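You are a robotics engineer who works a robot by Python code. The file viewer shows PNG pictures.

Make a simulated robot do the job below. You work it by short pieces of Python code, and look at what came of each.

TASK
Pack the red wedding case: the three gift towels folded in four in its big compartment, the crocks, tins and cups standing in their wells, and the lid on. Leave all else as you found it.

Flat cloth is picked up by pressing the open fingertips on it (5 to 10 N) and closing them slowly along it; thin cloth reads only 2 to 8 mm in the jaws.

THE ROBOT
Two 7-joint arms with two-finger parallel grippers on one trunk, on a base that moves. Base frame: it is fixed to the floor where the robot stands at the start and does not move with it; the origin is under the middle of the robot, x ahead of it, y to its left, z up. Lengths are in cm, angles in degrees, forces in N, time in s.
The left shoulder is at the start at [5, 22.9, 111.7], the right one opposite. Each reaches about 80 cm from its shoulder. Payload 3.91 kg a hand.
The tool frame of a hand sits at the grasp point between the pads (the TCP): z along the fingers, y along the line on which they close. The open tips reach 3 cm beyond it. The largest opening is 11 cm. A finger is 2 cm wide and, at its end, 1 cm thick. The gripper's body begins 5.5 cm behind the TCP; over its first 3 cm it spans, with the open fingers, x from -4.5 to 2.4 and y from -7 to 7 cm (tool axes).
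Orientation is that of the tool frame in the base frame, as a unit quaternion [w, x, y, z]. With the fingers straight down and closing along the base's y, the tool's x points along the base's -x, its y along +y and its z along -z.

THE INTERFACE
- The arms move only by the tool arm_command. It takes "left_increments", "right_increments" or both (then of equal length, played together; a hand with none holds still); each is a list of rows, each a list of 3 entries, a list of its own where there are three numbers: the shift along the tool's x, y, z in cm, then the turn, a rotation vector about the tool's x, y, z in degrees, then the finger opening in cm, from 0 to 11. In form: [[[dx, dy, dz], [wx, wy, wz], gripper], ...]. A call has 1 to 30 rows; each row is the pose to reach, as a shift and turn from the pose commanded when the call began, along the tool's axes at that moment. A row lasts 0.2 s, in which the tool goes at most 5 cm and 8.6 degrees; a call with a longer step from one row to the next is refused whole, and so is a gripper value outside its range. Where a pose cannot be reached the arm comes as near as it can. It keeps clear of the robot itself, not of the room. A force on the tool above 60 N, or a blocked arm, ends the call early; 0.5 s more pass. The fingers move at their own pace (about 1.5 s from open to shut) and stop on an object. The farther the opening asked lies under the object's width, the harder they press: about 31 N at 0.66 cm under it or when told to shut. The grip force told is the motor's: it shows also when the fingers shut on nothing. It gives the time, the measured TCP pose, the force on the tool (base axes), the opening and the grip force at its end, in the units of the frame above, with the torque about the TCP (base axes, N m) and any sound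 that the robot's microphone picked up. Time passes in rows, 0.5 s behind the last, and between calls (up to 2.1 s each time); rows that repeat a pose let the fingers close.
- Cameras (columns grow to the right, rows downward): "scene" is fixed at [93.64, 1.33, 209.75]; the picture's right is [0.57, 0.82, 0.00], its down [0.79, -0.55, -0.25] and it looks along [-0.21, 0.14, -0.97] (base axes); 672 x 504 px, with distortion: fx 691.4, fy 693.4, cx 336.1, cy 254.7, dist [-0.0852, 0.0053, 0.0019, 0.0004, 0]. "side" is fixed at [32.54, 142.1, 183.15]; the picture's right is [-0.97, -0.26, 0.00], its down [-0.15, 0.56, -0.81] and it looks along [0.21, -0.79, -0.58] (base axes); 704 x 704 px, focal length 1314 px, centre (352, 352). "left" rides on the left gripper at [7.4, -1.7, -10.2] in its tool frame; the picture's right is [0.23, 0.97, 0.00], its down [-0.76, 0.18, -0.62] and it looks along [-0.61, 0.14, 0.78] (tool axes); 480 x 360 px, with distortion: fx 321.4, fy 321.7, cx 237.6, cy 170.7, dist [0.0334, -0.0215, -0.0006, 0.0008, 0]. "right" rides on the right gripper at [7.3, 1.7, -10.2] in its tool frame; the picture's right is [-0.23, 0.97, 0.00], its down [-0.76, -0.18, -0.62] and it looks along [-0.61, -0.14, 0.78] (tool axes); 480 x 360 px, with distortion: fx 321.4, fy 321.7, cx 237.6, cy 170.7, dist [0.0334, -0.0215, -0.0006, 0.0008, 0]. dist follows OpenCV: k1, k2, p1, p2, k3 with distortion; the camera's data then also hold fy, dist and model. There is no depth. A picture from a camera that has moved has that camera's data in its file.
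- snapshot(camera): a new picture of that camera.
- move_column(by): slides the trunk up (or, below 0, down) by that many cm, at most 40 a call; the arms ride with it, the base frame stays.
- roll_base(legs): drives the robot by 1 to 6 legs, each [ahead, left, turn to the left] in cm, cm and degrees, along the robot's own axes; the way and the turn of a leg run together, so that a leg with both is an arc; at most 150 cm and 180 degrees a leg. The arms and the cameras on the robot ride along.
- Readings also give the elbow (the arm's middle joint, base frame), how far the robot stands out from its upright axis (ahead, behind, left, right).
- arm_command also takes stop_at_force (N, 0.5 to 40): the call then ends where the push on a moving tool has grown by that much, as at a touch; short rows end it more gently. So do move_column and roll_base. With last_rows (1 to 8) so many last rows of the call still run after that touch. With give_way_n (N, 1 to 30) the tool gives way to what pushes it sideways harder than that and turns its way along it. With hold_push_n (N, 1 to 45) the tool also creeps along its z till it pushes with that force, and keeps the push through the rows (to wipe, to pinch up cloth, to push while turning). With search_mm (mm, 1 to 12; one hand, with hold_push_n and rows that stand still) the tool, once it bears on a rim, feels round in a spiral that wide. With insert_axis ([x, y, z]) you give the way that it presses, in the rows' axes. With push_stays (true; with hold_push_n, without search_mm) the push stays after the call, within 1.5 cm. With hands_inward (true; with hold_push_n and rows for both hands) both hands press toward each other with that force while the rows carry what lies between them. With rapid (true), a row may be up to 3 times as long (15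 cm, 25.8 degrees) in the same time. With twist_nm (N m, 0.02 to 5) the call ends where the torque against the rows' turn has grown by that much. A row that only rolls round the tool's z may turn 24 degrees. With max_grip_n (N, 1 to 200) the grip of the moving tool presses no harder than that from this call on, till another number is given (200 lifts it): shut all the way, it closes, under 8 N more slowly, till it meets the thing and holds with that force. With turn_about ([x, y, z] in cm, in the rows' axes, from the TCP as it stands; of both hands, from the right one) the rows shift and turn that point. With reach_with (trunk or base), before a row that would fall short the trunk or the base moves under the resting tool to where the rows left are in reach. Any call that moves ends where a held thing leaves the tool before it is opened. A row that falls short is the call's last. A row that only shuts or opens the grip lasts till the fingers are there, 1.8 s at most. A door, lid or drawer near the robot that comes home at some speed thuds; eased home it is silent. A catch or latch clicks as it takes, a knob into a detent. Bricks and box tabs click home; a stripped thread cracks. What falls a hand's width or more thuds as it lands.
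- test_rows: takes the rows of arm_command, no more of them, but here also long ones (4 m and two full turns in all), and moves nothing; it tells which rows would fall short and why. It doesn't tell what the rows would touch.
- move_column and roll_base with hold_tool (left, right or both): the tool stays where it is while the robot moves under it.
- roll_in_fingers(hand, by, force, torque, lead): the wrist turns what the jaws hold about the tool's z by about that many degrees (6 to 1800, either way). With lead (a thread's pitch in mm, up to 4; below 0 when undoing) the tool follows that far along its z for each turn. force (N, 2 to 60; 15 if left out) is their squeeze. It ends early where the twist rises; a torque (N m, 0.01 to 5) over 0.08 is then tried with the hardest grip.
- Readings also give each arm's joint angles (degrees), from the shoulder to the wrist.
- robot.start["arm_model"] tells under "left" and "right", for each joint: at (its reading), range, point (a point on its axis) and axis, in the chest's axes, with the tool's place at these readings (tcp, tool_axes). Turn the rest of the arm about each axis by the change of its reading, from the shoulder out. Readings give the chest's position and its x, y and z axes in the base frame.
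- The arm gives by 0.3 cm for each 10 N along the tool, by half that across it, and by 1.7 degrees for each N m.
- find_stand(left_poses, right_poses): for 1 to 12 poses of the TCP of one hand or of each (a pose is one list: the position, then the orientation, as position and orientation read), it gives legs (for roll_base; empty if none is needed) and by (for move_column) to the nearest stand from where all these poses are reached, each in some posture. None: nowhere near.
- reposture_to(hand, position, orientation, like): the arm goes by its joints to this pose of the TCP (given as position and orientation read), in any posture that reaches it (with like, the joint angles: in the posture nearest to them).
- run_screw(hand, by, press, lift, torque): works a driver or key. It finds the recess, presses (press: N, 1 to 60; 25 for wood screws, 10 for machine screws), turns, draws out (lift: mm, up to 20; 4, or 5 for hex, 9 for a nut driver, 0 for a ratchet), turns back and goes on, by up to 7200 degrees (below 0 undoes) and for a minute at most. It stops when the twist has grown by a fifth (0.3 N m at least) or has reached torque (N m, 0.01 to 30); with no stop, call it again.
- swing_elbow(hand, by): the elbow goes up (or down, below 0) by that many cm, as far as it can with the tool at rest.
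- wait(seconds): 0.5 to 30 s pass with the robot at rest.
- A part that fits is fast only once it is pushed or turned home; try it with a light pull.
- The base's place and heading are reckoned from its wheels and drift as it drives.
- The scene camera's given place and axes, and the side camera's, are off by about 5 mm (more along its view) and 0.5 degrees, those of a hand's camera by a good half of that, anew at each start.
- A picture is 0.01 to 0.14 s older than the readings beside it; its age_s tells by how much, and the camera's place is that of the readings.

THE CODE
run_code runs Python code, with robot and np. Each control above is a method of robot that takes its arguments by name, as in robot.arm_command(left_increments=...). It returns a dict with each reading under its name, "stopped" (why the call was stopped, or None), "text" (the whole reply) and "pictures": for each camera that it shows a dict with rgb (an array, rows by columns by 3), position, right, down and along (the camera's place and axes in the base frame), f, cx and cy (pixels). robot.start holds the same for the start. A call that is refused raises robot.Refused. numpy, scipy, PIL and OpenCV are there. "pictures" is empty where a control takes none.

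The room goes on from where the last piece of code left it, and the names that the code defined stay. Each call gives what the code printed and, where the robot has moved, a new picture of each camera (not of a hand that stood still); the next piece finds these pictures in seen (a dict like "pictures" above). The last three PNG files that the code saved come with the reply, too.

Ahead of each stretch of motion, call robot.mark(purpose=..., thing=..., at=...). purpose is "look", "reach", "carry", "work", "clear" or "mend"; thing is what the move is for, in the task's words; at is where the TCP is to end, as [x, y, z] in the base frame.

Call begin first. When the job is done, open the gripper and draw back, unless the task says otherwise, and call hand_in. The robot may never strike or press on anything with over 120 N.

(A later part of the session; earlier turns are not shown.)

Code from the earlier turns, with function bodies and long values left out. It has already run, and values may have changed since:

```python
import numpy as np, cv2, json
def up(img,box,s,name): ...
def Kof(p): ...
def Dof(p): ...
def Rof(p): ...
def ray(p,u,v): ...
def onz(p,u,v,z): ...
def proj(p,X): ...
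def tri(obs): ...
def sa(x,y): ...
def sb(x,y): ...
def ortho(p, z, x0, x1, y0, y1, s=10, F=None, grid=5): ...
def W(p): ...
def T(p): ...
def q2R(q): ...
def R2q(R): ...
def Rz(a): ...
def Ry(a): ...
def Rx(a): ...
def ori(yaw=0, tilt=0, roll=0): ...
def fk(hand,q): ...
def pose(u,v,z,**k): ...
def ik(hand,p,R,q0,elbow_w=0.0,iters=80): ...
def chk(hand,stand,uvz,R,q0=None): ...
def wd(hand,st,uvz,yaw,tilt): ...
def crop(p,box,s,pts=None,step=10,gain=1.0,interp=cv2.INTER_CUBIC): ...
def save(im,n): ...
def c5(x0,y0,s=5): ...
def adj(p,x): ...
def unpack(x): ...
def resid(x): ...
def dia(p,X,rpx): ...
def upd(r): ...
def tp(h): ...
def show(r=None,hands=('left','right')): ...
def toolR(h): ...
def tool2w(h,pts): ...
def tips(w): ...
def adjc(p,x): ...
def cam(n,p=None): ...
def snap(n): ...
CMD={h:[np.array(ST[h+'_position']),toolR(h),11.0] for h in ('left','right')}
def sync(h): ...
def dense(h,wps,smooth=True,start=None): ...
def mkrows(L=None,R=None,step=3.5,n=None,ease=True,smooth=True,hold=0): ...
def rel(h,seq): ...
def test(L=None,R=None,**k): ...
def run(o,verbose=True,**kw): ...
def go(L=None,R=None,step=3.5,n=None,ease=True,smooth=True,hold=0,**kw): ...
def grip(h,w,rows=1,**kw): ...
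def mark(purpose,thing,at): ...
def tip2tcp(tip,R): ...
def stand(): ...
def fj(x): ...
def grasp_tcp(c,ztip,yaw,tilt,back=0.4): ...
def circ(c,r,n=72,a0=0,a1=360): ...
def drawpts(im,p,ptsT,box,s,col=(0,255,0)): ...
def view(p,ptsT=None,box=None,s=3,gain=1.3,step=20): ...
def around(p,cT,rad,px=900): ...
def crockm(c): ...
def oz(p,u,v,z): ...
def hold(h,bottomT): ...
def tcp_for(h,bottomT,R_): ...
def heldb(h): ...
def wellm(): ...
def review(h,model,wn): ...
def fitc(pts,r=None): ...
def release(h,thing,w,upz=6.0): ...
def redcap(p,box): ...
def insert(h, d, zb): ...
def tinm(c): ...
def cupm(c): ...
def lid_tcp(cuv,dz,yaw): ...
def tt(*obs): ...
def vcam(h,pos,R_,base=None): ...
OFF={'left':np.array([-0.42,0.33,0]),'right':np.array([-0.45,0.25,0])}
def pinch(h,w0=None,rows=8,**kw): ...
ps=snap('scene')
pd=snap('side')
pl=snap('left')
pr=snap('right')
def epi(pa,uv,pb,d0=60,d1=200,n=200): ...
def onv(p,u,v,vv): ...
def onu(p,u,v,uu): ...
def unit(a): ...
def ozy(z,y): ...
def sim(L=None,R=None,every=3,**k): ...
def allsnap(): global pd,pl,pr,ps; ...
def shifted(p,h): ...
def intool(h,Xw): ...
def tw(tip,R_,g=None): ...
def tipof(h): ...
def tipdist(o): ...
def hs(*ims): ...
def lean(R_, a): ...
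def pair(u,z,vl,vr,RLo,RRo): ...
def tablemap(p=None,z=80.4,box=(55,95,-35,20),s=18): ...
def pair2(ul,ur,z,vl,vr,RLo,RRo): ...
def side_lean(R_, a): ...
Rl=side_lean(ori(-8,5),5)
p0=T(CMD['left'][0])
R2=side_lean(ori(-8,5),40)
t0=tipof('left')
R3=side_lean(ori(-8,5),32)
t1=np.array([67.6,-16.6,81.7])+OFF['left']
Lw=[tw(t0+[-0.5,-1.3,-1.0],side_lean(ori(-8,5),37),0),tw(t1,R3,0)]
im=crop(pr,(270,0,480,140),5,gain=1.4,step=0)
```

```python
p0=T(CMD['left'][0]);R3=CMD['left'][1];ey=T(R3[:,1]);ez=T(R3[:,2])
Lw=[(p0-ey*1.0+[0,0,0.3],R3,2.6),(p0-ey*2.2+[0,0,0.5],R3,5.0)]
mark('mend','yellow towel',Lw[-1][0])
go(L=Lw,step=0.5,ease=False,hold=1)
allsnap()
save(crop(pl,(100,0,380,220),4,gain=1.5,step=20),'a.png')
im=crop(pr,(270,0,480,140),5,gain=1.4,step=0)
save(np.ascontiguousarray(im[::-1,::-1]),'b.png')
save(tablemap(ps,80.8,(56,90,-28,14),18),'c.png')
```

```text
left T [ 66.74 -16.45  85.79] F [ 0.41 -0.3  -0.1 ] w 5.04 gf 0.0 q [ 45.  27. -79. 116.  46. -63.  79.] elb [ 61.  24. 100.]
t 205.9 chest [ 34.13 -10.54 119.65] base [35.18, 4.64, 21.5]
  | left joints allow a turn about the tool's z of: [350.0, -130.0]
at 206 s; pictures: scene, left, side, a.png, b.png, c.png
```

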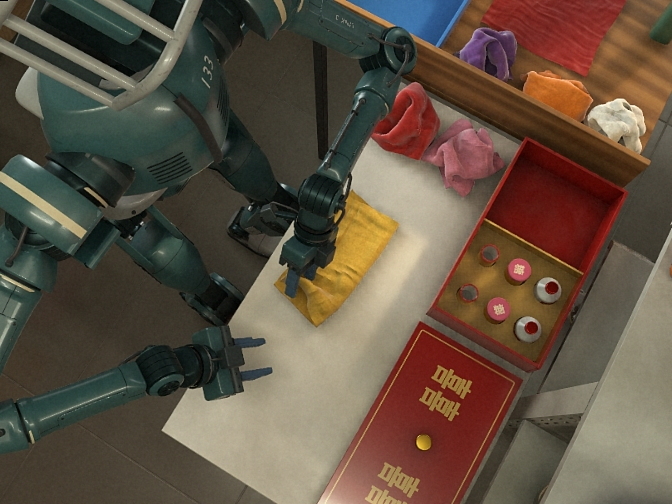

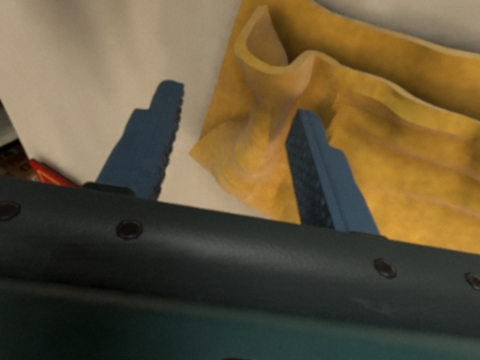

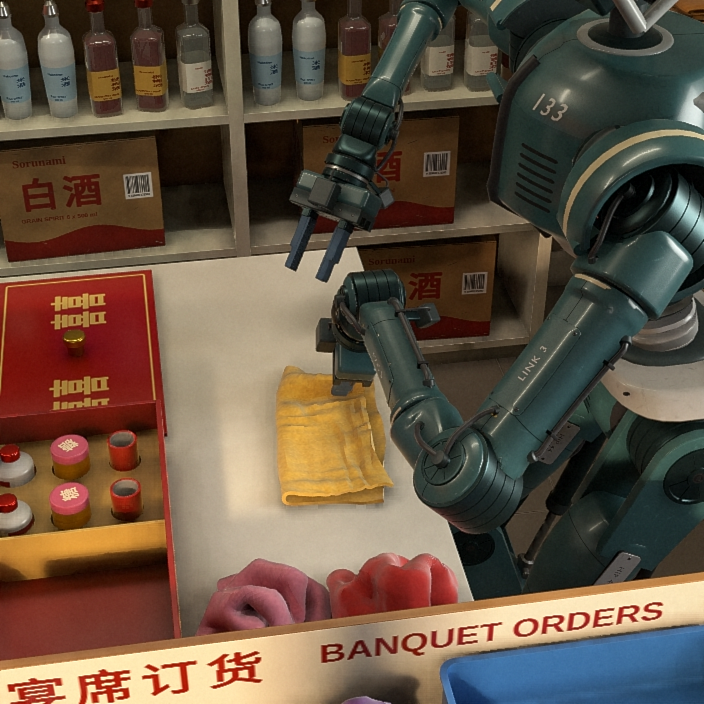

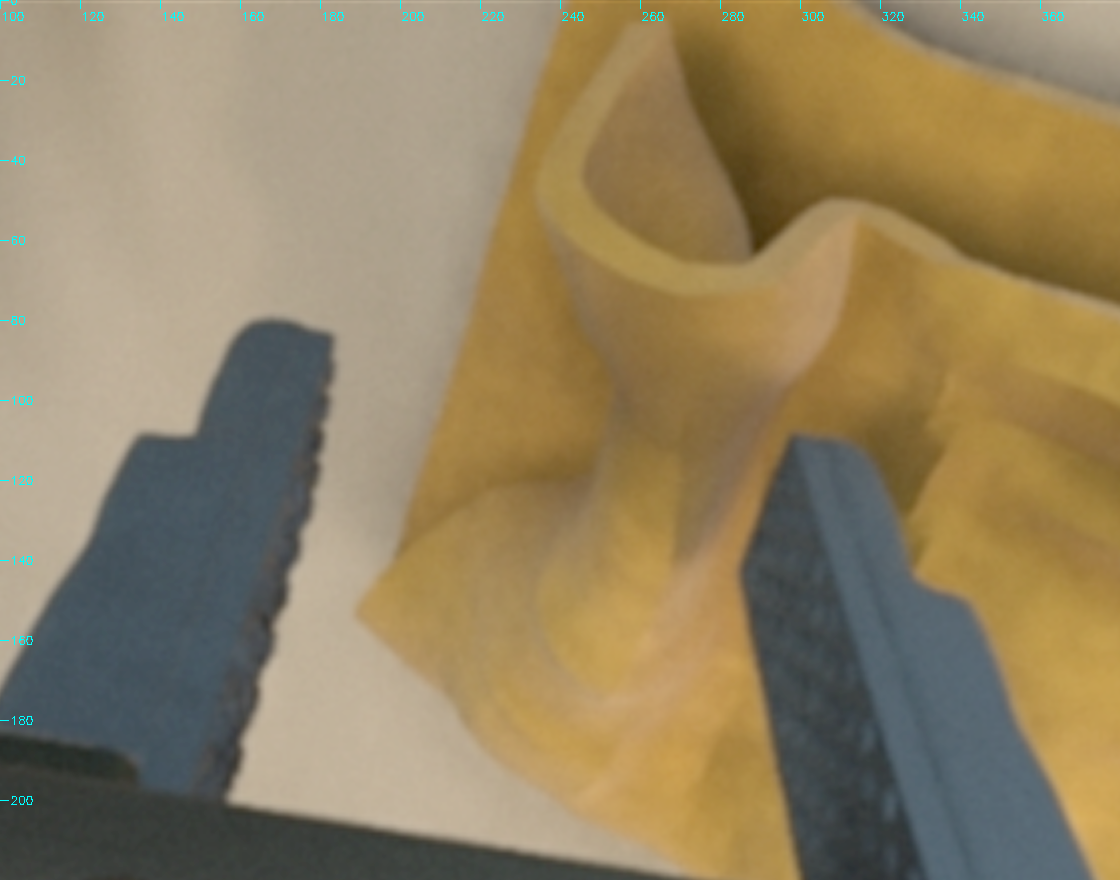

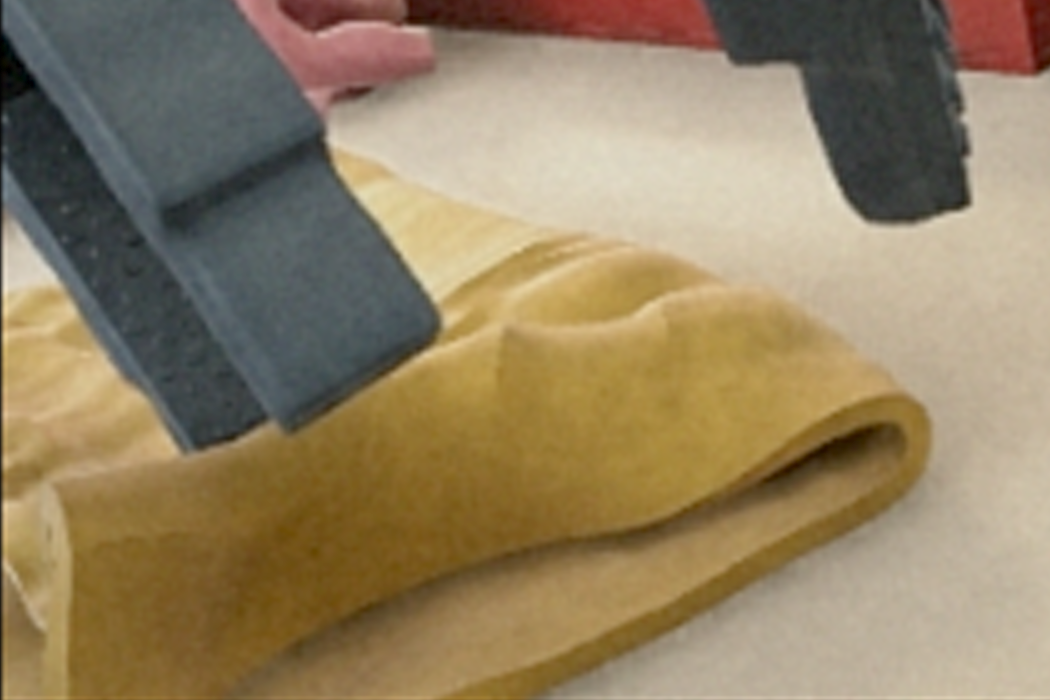

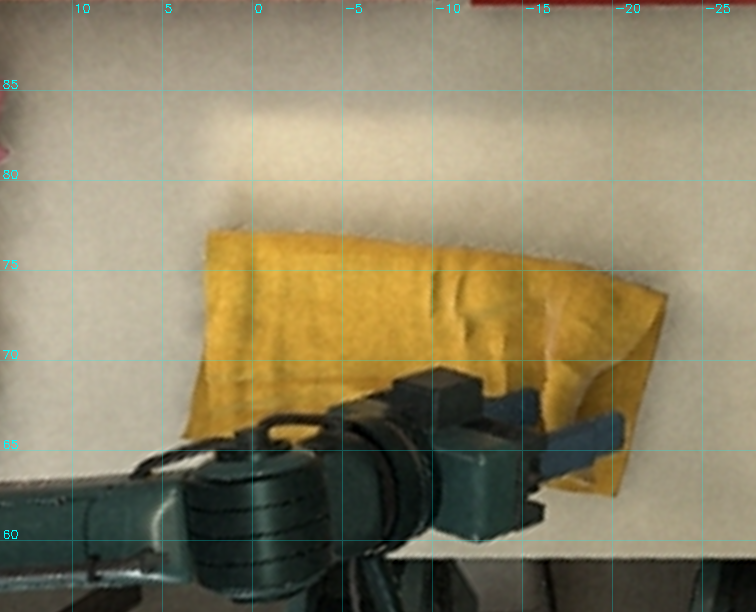

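```python
Rm=ori(-7.6,10)
c=np.array([69.6,-9.25,0])+OFF['left']
t0=tipof('left')
Lw=[tw(t0+[0.5,2.5,1.8],side_lean(ori(-8,7),20),5.2),tw([c[0],c[1]-0.3,84.0],Rm,5.2),tw([c[0],c[1],81.6],Rm,5.2)]
test(L=Lw)
mark('reach','yellow towel',tip2tcp([c[0],c[1],80.5],Rm))
go(L=Lw,step=2.5)
allsnap()
save(crop(pl,(60,0,440,220),3,gain=1.5,step=20),'a.png')
save(tablemap(ps,80.8,(56,90,-28,14),18),'c.png')
```

```text
test 7 rows: every row is in reach
left T [68.71 -8.81 84.43] F [-0.01  0.22 -0.1 ] w 5.04 gf 0.1 q [ 55.  24. -87. 114.  46. -92.  84.] elb [ 65.  22. 103.]
t 208.1 chest [ 34.13 -10.52 119.79] base [35.18, 4.64, 21.5]
  | left joints allow a turn about the tool's z of: [290.0, -130.0]
at 208 s; pictures: scene, left, side, a.png, c.png
```

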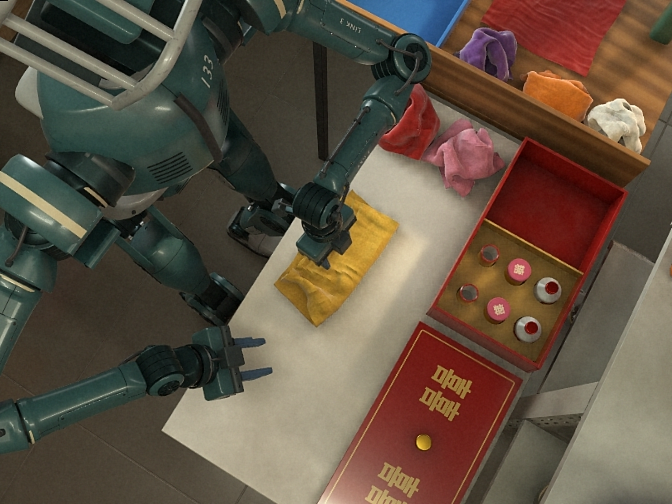

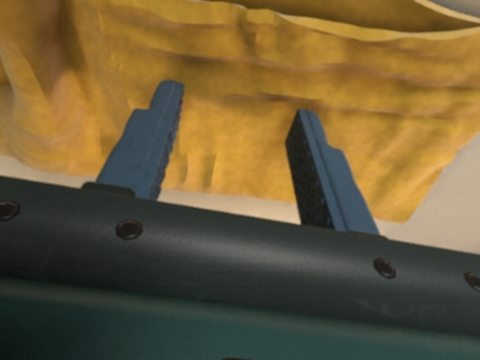

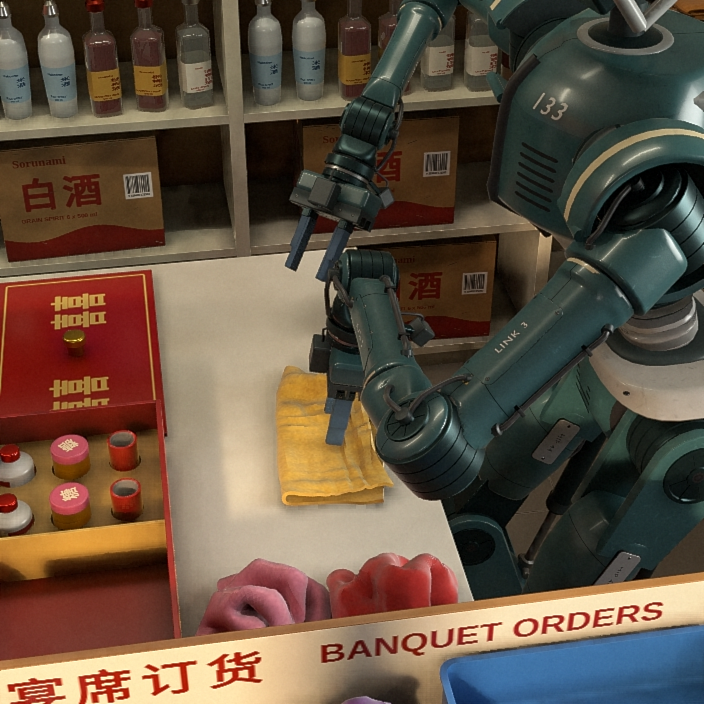

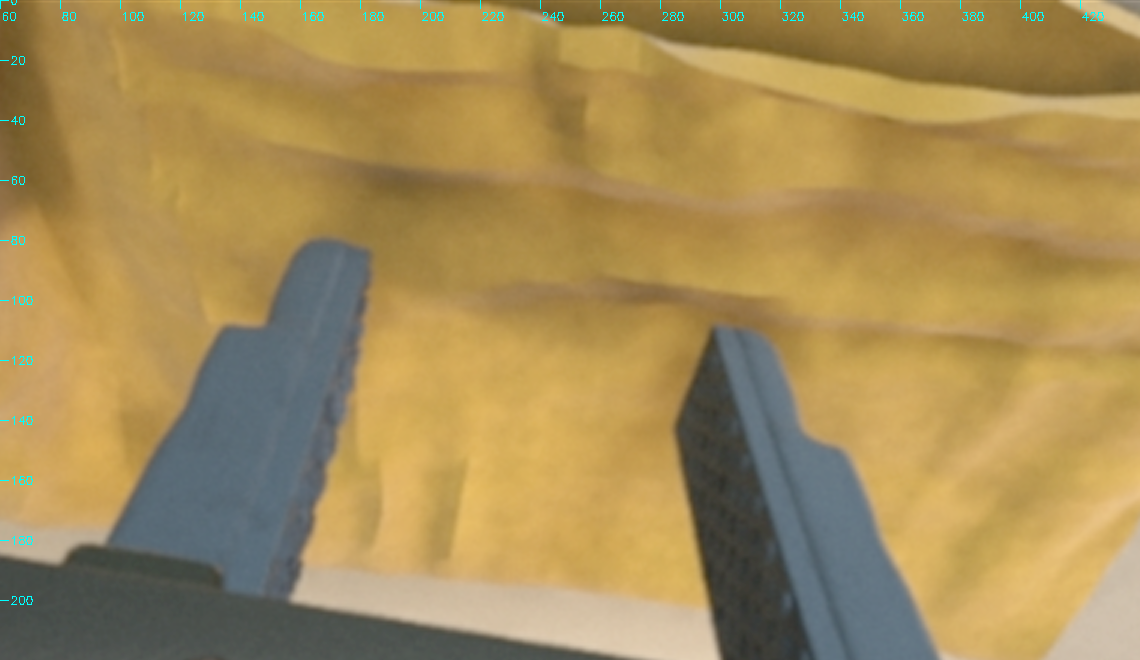

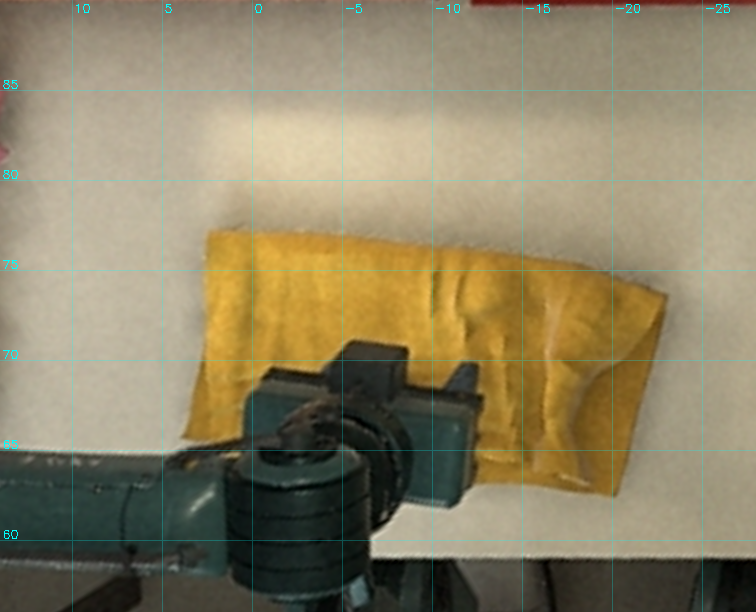

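```python
c=np.array([69.9,-9.5,0])+OFF['left']
go(L=[tw([c[0],c[1],81.0],Rm,5.2),tw([c[0],c[1],80.0],Rm,5.2)],step=0.5,ease=False,stop_at_force=4)
print(tipof('left'))
pinch('left',rows=6,hold_push_n=7,max_grip_n=30)
print(tipof('left'))
allsnap()
save(crop(pl,(60,0,440,220),3,gain=1.5,step=20),'a.png')
save(tablemap(ps,80.8,(56,90,-28,14),18),'c.png')
im=crop(pr,(270,0,480,140),5,gain=1.4,step=0)
save(np.ascontiguousarray(im[::-1,::-1]),'b.png')
```

```text
STOPPED: stopped in row 4 (left hand): the force on the tool changed by as much as was asked; the commanded pose now lies on the row's line, as far along as the tool got
left T [69.07 -9.08 83.45] F [-0.02  0.45  2.9 ] w 5.04 gf 0.1 q [ 54.  23. -87. 112.  45. -90.  83.] elb [ 64.  21. 103.]
t 209.6 chest [ 34.1  -10.52 119.78] base [35.19, 4.64, 21.5]
  | left joints allow a turn about the tool's z of: [290.0, -130.0] | stopped in row 4 (left hand): the force on the tool changed by as much as was asked; the commanded pose now lies on the row's line, as far along as the tool got
[69.59 -9.14 80.5 ]
left T [69.14 -9.13 83.42] F [0.36 0.06 6.6 ] w 0.9 gf 31.2 q [ 54.  23. -87. 112.  45. -90.  83.] elb [ 64.  21. 102.]
t 212.6 chest [ 34.1  -10.53 119.79] base [35.18, 4.64, 21.5]
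  | left joints allow a turn about the tool's z of: [290.0, -130.0]
[69.65 -9.21 80.47]
at 213 s; pictures: scene, left, side, a.png, c.png, b.png
```

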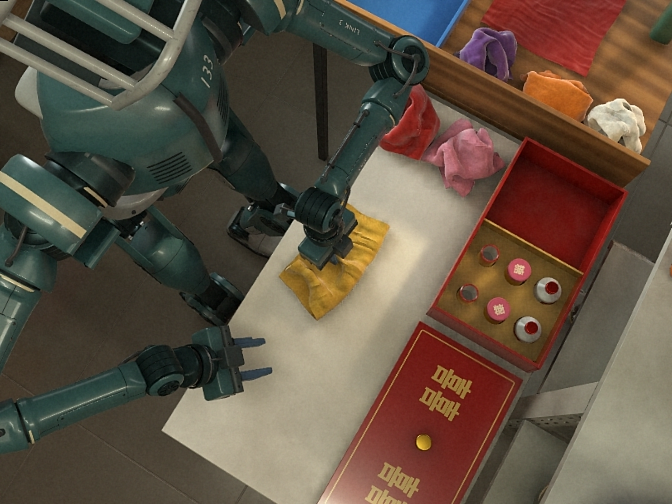

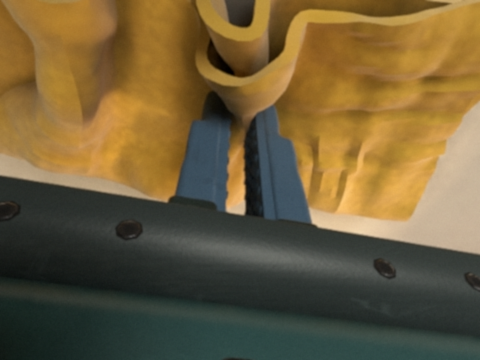

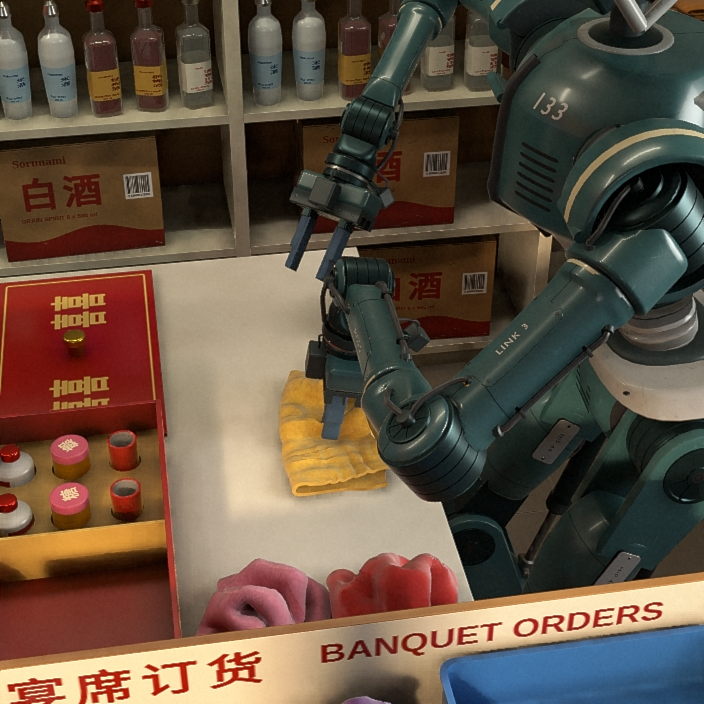

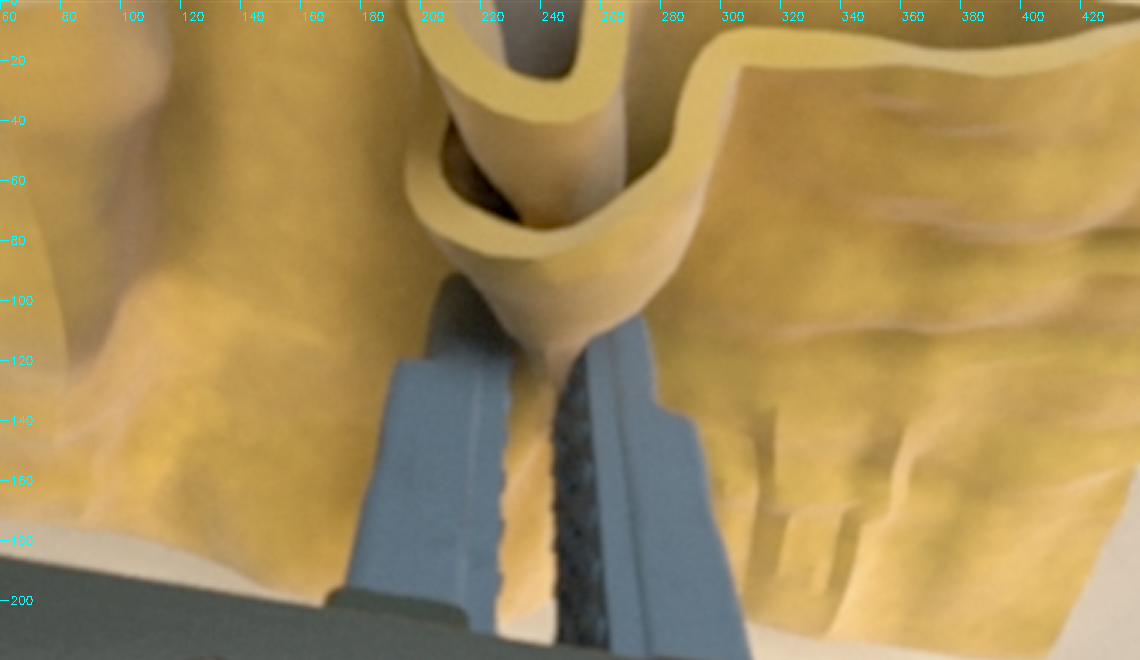

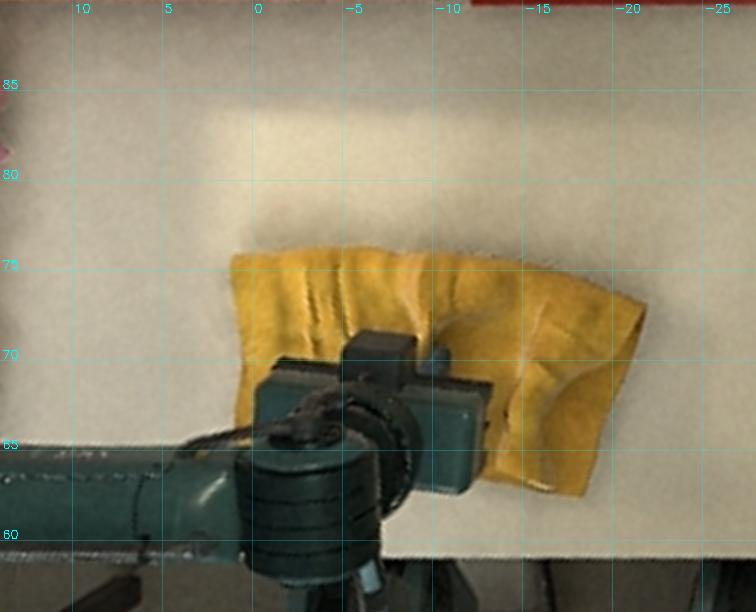

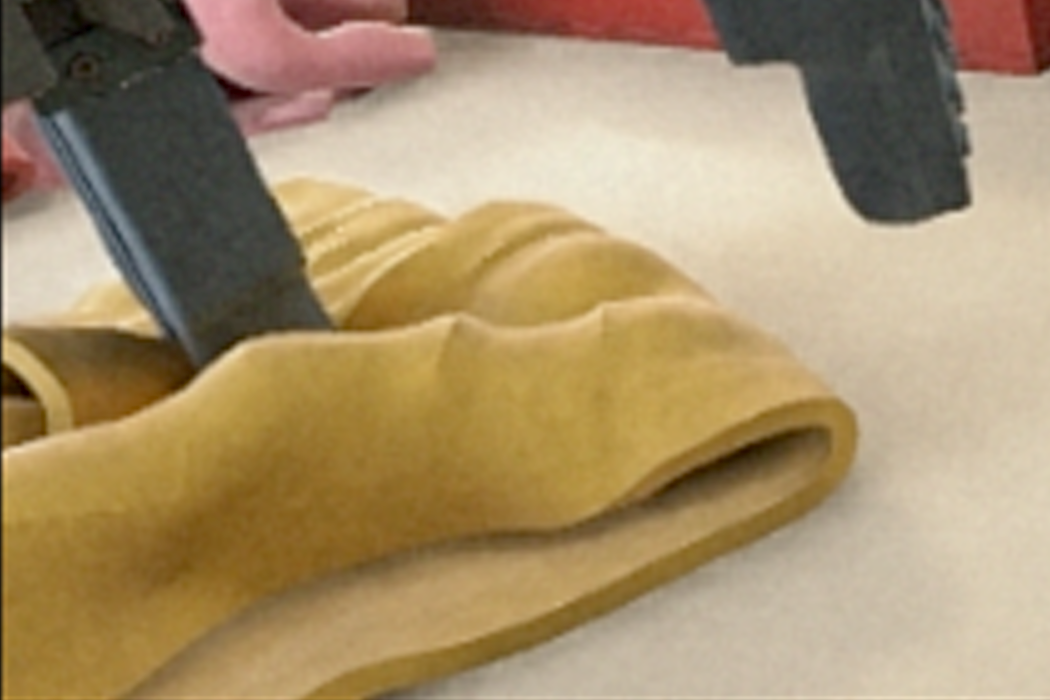

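```python
t0=tipof('left')
Lw=[tw(t0+[0,0,6],Rm,0),tw(t0+[0.5,0.5,13],Rm,0),tw(t0+[3,3,19],ori(-6,10),0)]
mark('work','yellow towel',Lw[-1][0])
go(L=Lw,step=2.2)
allsnap()
save(crop(pl,(60,0,440,220),3,gain=1.5,step=20),'a.png')
save(crop(pd,(220,220,440,480),4,gain=1.2,step=20),'c.png')
im=crop(pr,(200,0,480,240),4,gain=1.4,step=0)
save(np.ascontiguousarray(im[::-1,::-1]),'b.png')
```

```text
left T [ 72.11  -6.26 102.06] F [ 0.17  0.14 -0.6 ] w 0.88 gf 31.2 q [  80.   28.  -78.  120.   76. -100.   85.] elb [ 69.  24. 115.]
t 215.3 chest [ 34.14 -10.54 119.79] base [35.18, 4.64, 21.5]
  | left joints allow a turn about the tool's z of: [260.0, -90.0]
at 216 s; pictures: scene, left, side, a.png, c.png, b.png
```

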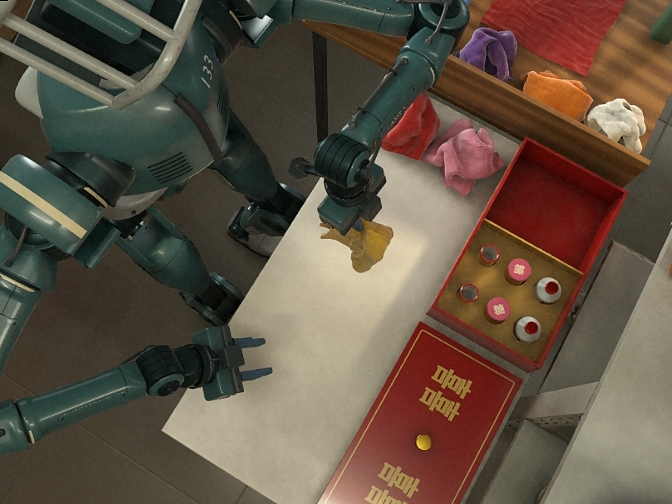

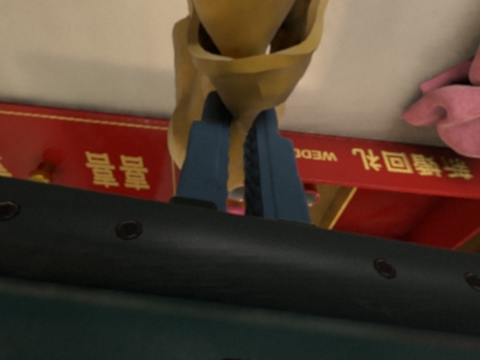

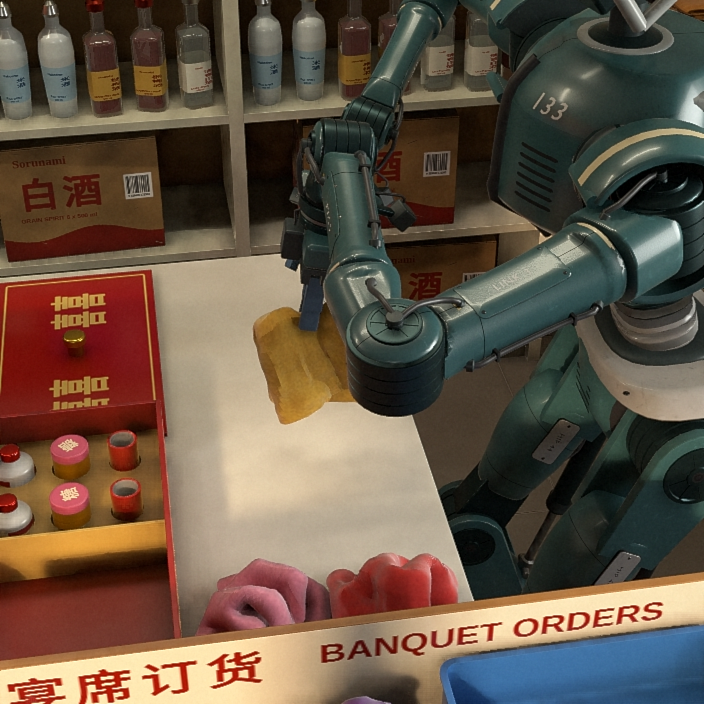

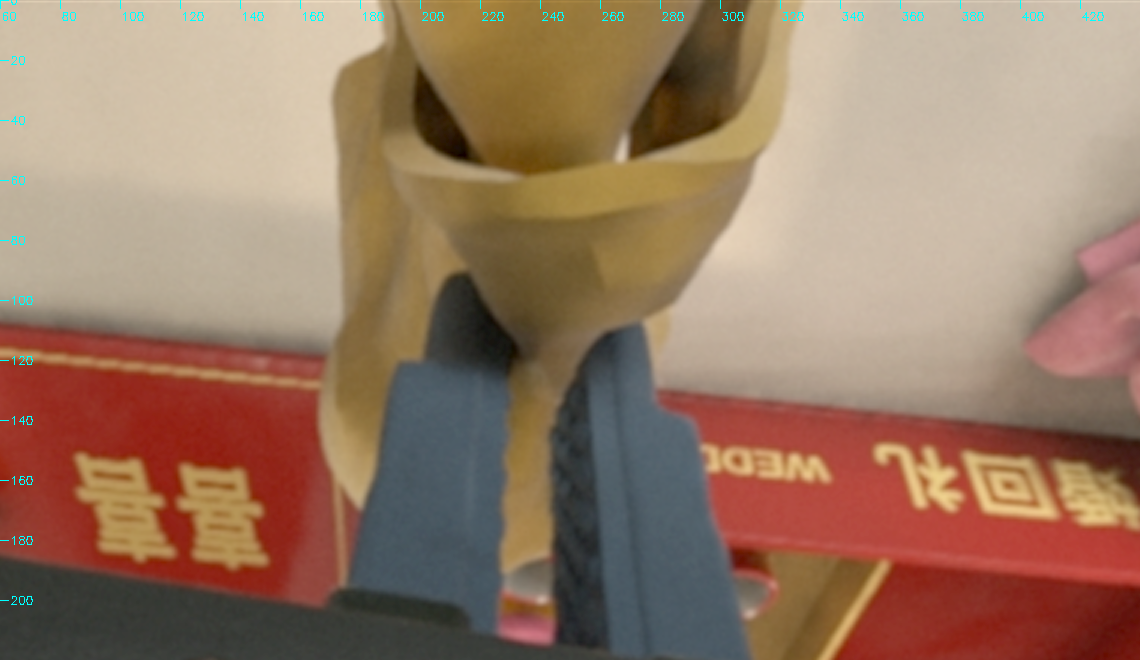

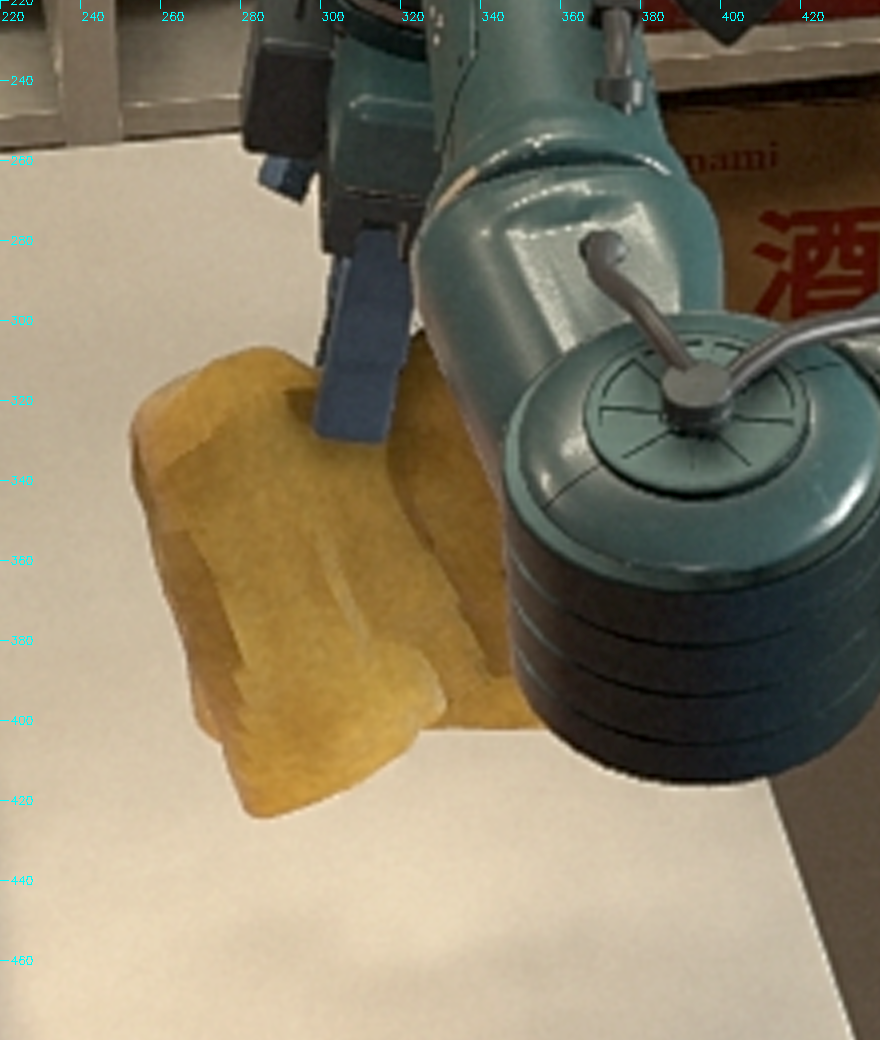

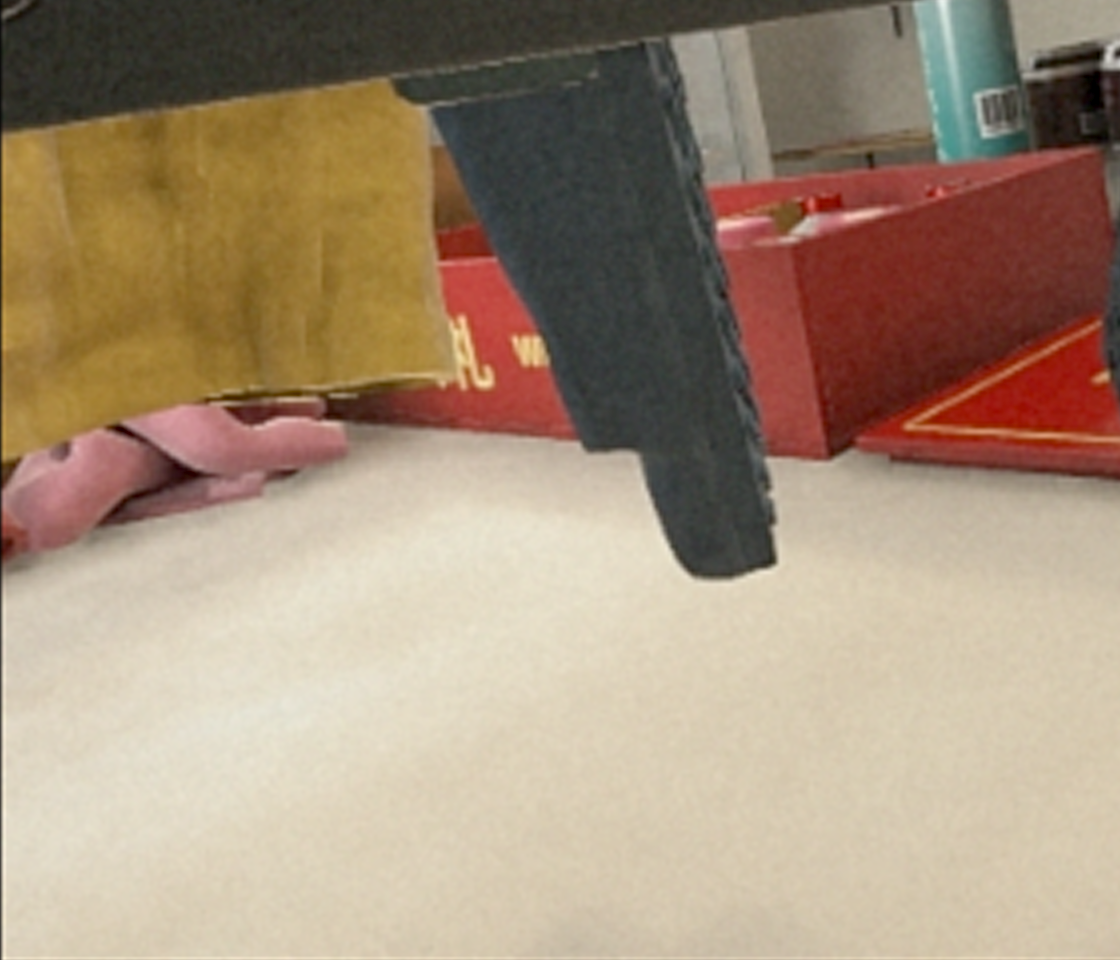

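```python
save(crop(ps,(305,195,410,290),9,gain=1.4,step=10),'a.png')
im=crop(pr,(300,60,480,260),5,gain=1.6,step=0)
save(np.ascontiguousarray(im[::-1,::-1]),'b.png')
save(crop(pd,(240,290,370,440),7,gain=1.3,step=10),'c.png')
print(tipof('left')-OFF['left'])
```

```text
[73.05 -6.63 99.11]
at 216 s; pictures: a.png, b.png, c.png
```

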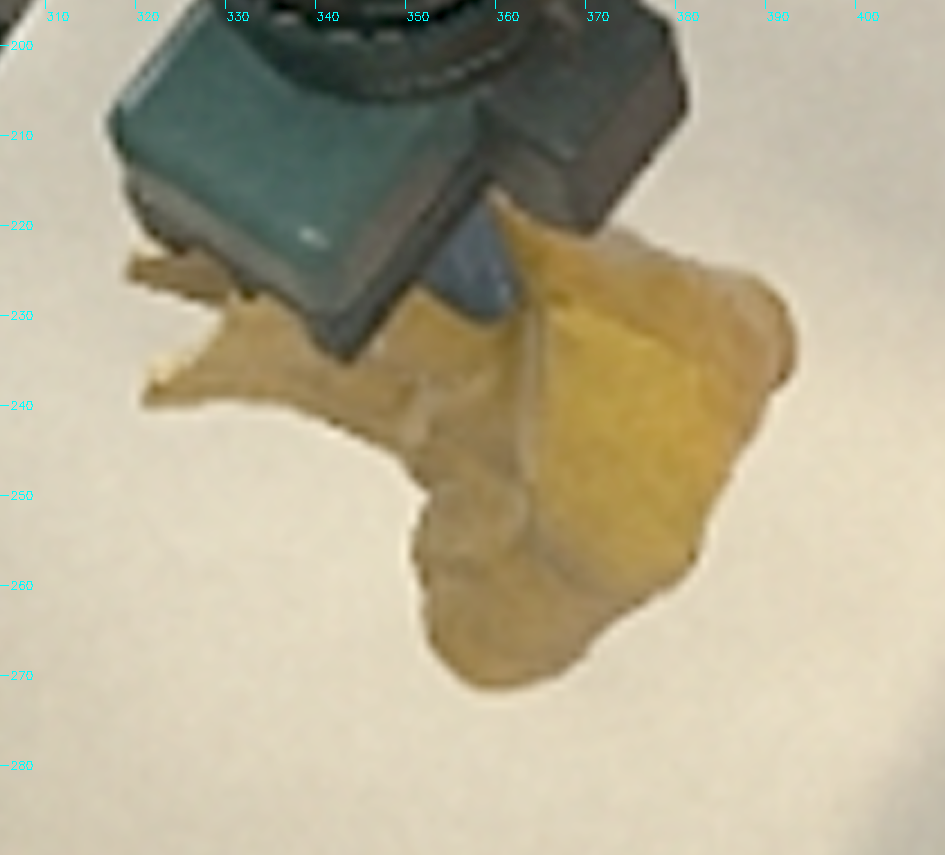

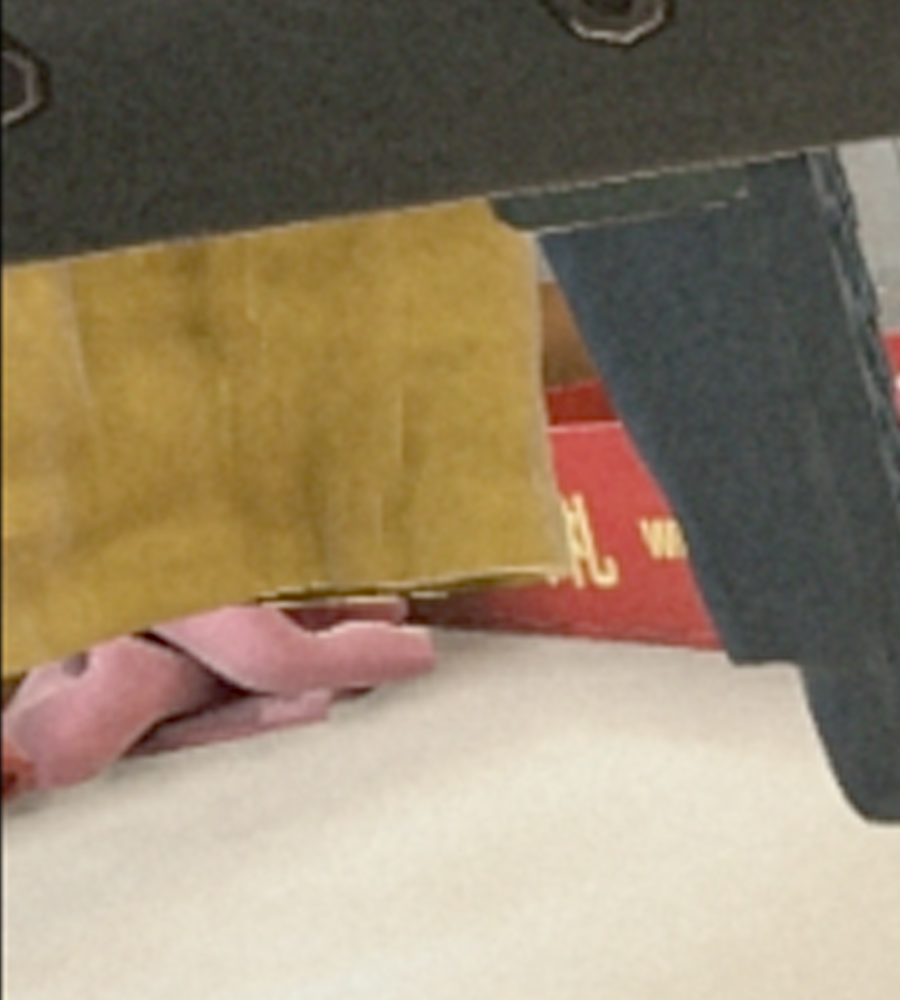

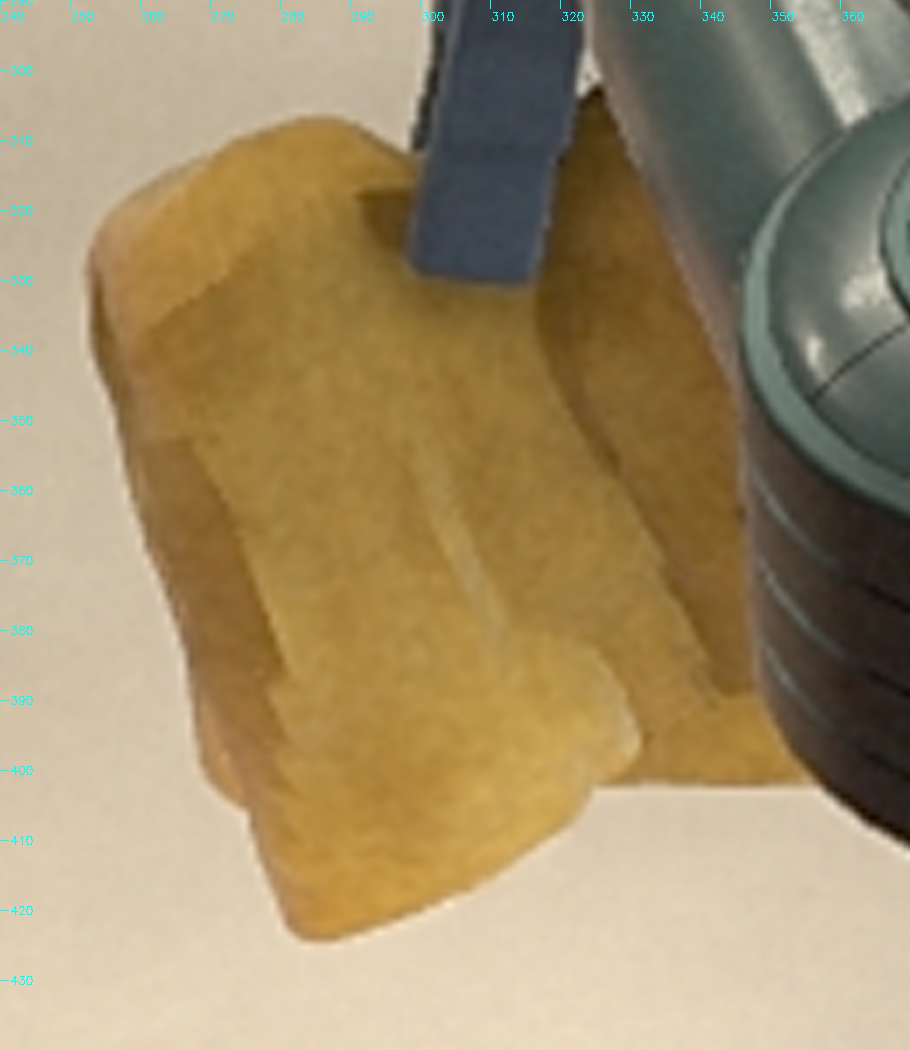

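```python
qr=shifted(pr,'right')
print('far +v',tt((pd,284,423),(ps,391,234)))
print('far -v',tt((pd,269,402),(ps,360,270)))
print('far -v r',tt((qr,480-567/5,260-570/5),(ps,360,270)))
print('far -v rs',tt((qr,480-567/5,260-570/5),(pd,269,402)))
for z in (87,88,89,90):
    print(z,oz(ps,319,225,z),oz(ps,321,239,z),oz(ps,391,234,z),oz(ps,360,270,z))
print('crease far',tt((pd,254,325),(ps,380,257)))
```

```text
far +v (array([76.82, -2.38, 88.48]), [0.57, 0.57])
far -v (array([ 76.38, -10.5 ,  85.54]), [0.74, 0.74])
far -v r (array([ 76.27, -11.14,  87.07]), [0.6, 0.6])
far -v rs (array([77.5 , -9.6 , 86.44]), [0.35, 0.35])
87 [64.97 -7.27 87.  ] [66.66 -9.39 87.  ] [77.29 -1.99 87.  ] [ 75.76 -10.79  87.  ]
88 [65.14 -7.52 88.  ] [66.82 -9.62 88.  ] [77.36 -2.28 88.  ] [ 75.84 -11.01  88.  ]
89 [65.31 -7.77 89.  ] [66.97 -9.85 89.  ] [77.43 -2.57 89.  ] [ 75.93 -11.23  89.  ]
90 [65.48 -8.02 90.  ] [ 67.13 -10.08  90.  ] [77.5  -2.86 90.  ] [ 76.01 -11.45  90.  ]
crease far (array([78.46, -9.51, 97.66]), [0.07, 0.07])
at 216 s; pictures: none, as the robot has not moved
```

```python
OL=np.array([-0.3,0.4,0])
def PL(u,v,z,yaw,tilt,ln,g=0): return tw(np.array([u,v,z])+OL,lean(ori(yaw,tilt),ln),g)
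Lw=[PL(77,6,100.5,40,11,0),PL(82,17,99.7,82,12,0),PL(86.5,19.5,97,90,12,0),PL(91.5,19.6,94.3,90,12,0),PL(96,19.6,91,90,12,4)]
L2=[PL(99.5,19.6,86.5,90,12,11),PL(101.7,19.6,84,90,12,15),PL(104,19.6,82.6,90,12,21)]
sim(L=Lw+L2,every=3)
test(L=Lw+L2)
```

```text
l 2 [ 73.  -2. 103.] q [ 105.   35. -102.  122.   88.  -83.   99.] el [ 67.  27. 126.] wr [ 70.  -2. 122.] 0.0 0.0
l 5 [ 75.   4. 103.] q [ 107.   43. -105.  121.   89.  -85.  111.] el [ 64.  31. 126.] wr [ 72.   2. 122.] 0.0 0.0
l 8 [ 78.   9. 103.] q [ 108.   49. -108.  116.   90.  -87.  121.] el [ 62.  33. 126.] wr [ 75.   6. 122.] 0.0 0.0
l 11 [ 80.  15. 103.] q [ 108.   53. -110.  109.   90.  -89.  131.] el [ 61.  35. 126.] wr [ 79.  11. 122.] 0.0 0.0
l 14 [ 87.  19. 100.] q [ 101.   49. -108.   88.   88.  -88.  131.] el [ 63.  33. 123.] wr [ 87.  15. 118.] 0.0 0.0
l 17 [96. 19. 94.] q [ 86.  36. -98.  61.  80. -82. 120.] el [ 67.  27. 118.] wr [ 94.  15. 112.] 0.0 0.0
l 20 [102.  19.  86.] q [ 69.  27. -77.  44.  56. -67. 117.] el [ 68.  23. 110.] wr [ 96.  15. 104.] 0.0 0.0
l 21 [103.  19.  85.] q [ 66.  26. -72.  42.  50. -64. 116.] el [ 67.  22. 109.] wr [ 96.  15. 103.] 0.0 0.0
test 22 rows: every row is in reach
at 217 s; pictures: scene, side
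```

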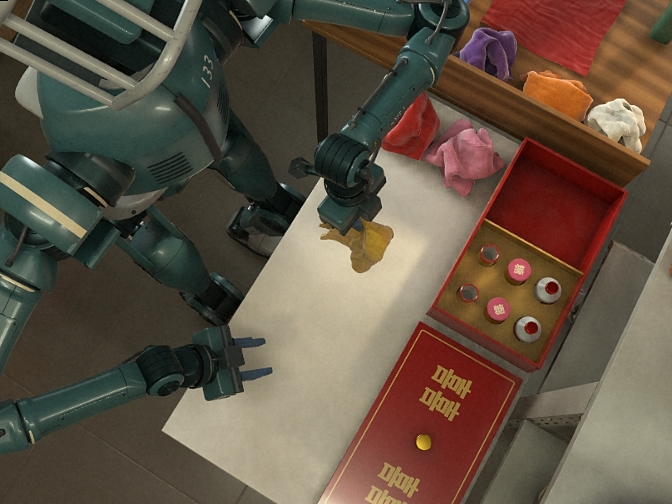

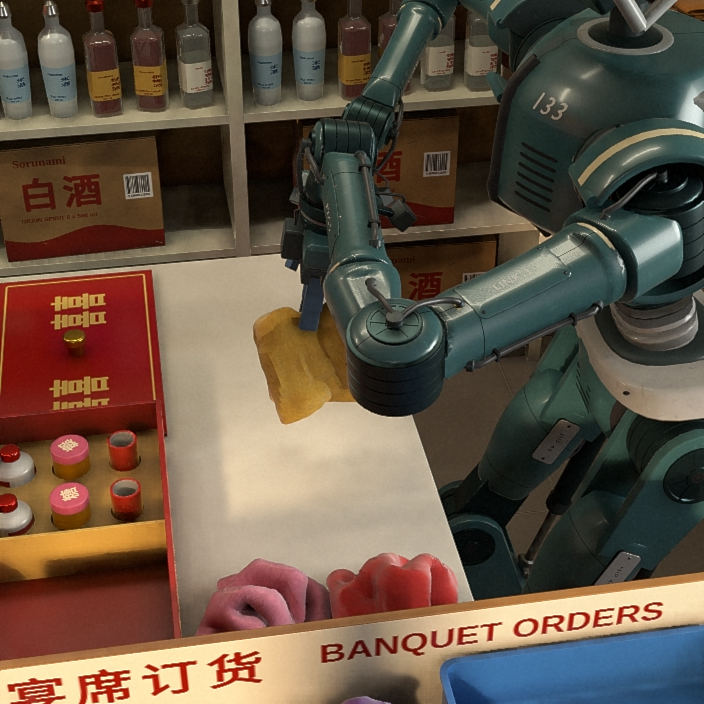

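```python
mark('carry','yellow towel',L2[-1][0])
go(L=Lw,step=2.6)
allsnap()
save(crop(ps,(440,120,640,290),5,gain=1.3,step=20),'a.png')
save(crop(pd,(0,380,300,680),3.3,gain=1.3,step=20),'b.png')
```

```text
left T [95.59 19.19 93.73] F [-0.76  0.02 -0.1 ] w 0.81 gf 30.8 q [ 79.  36. -84.  61.  69. -88. 118.] elb [ 67.  27. 115.]
t 222.4 chest [ 34.14 -10.53 119.74] base [35.18, 4.64, 21.5]
  | left joints allow a turn about the tool's z of: [290.0, -50.0]
at 223 s; pictures: scene, left, side, a.png, b.png
```

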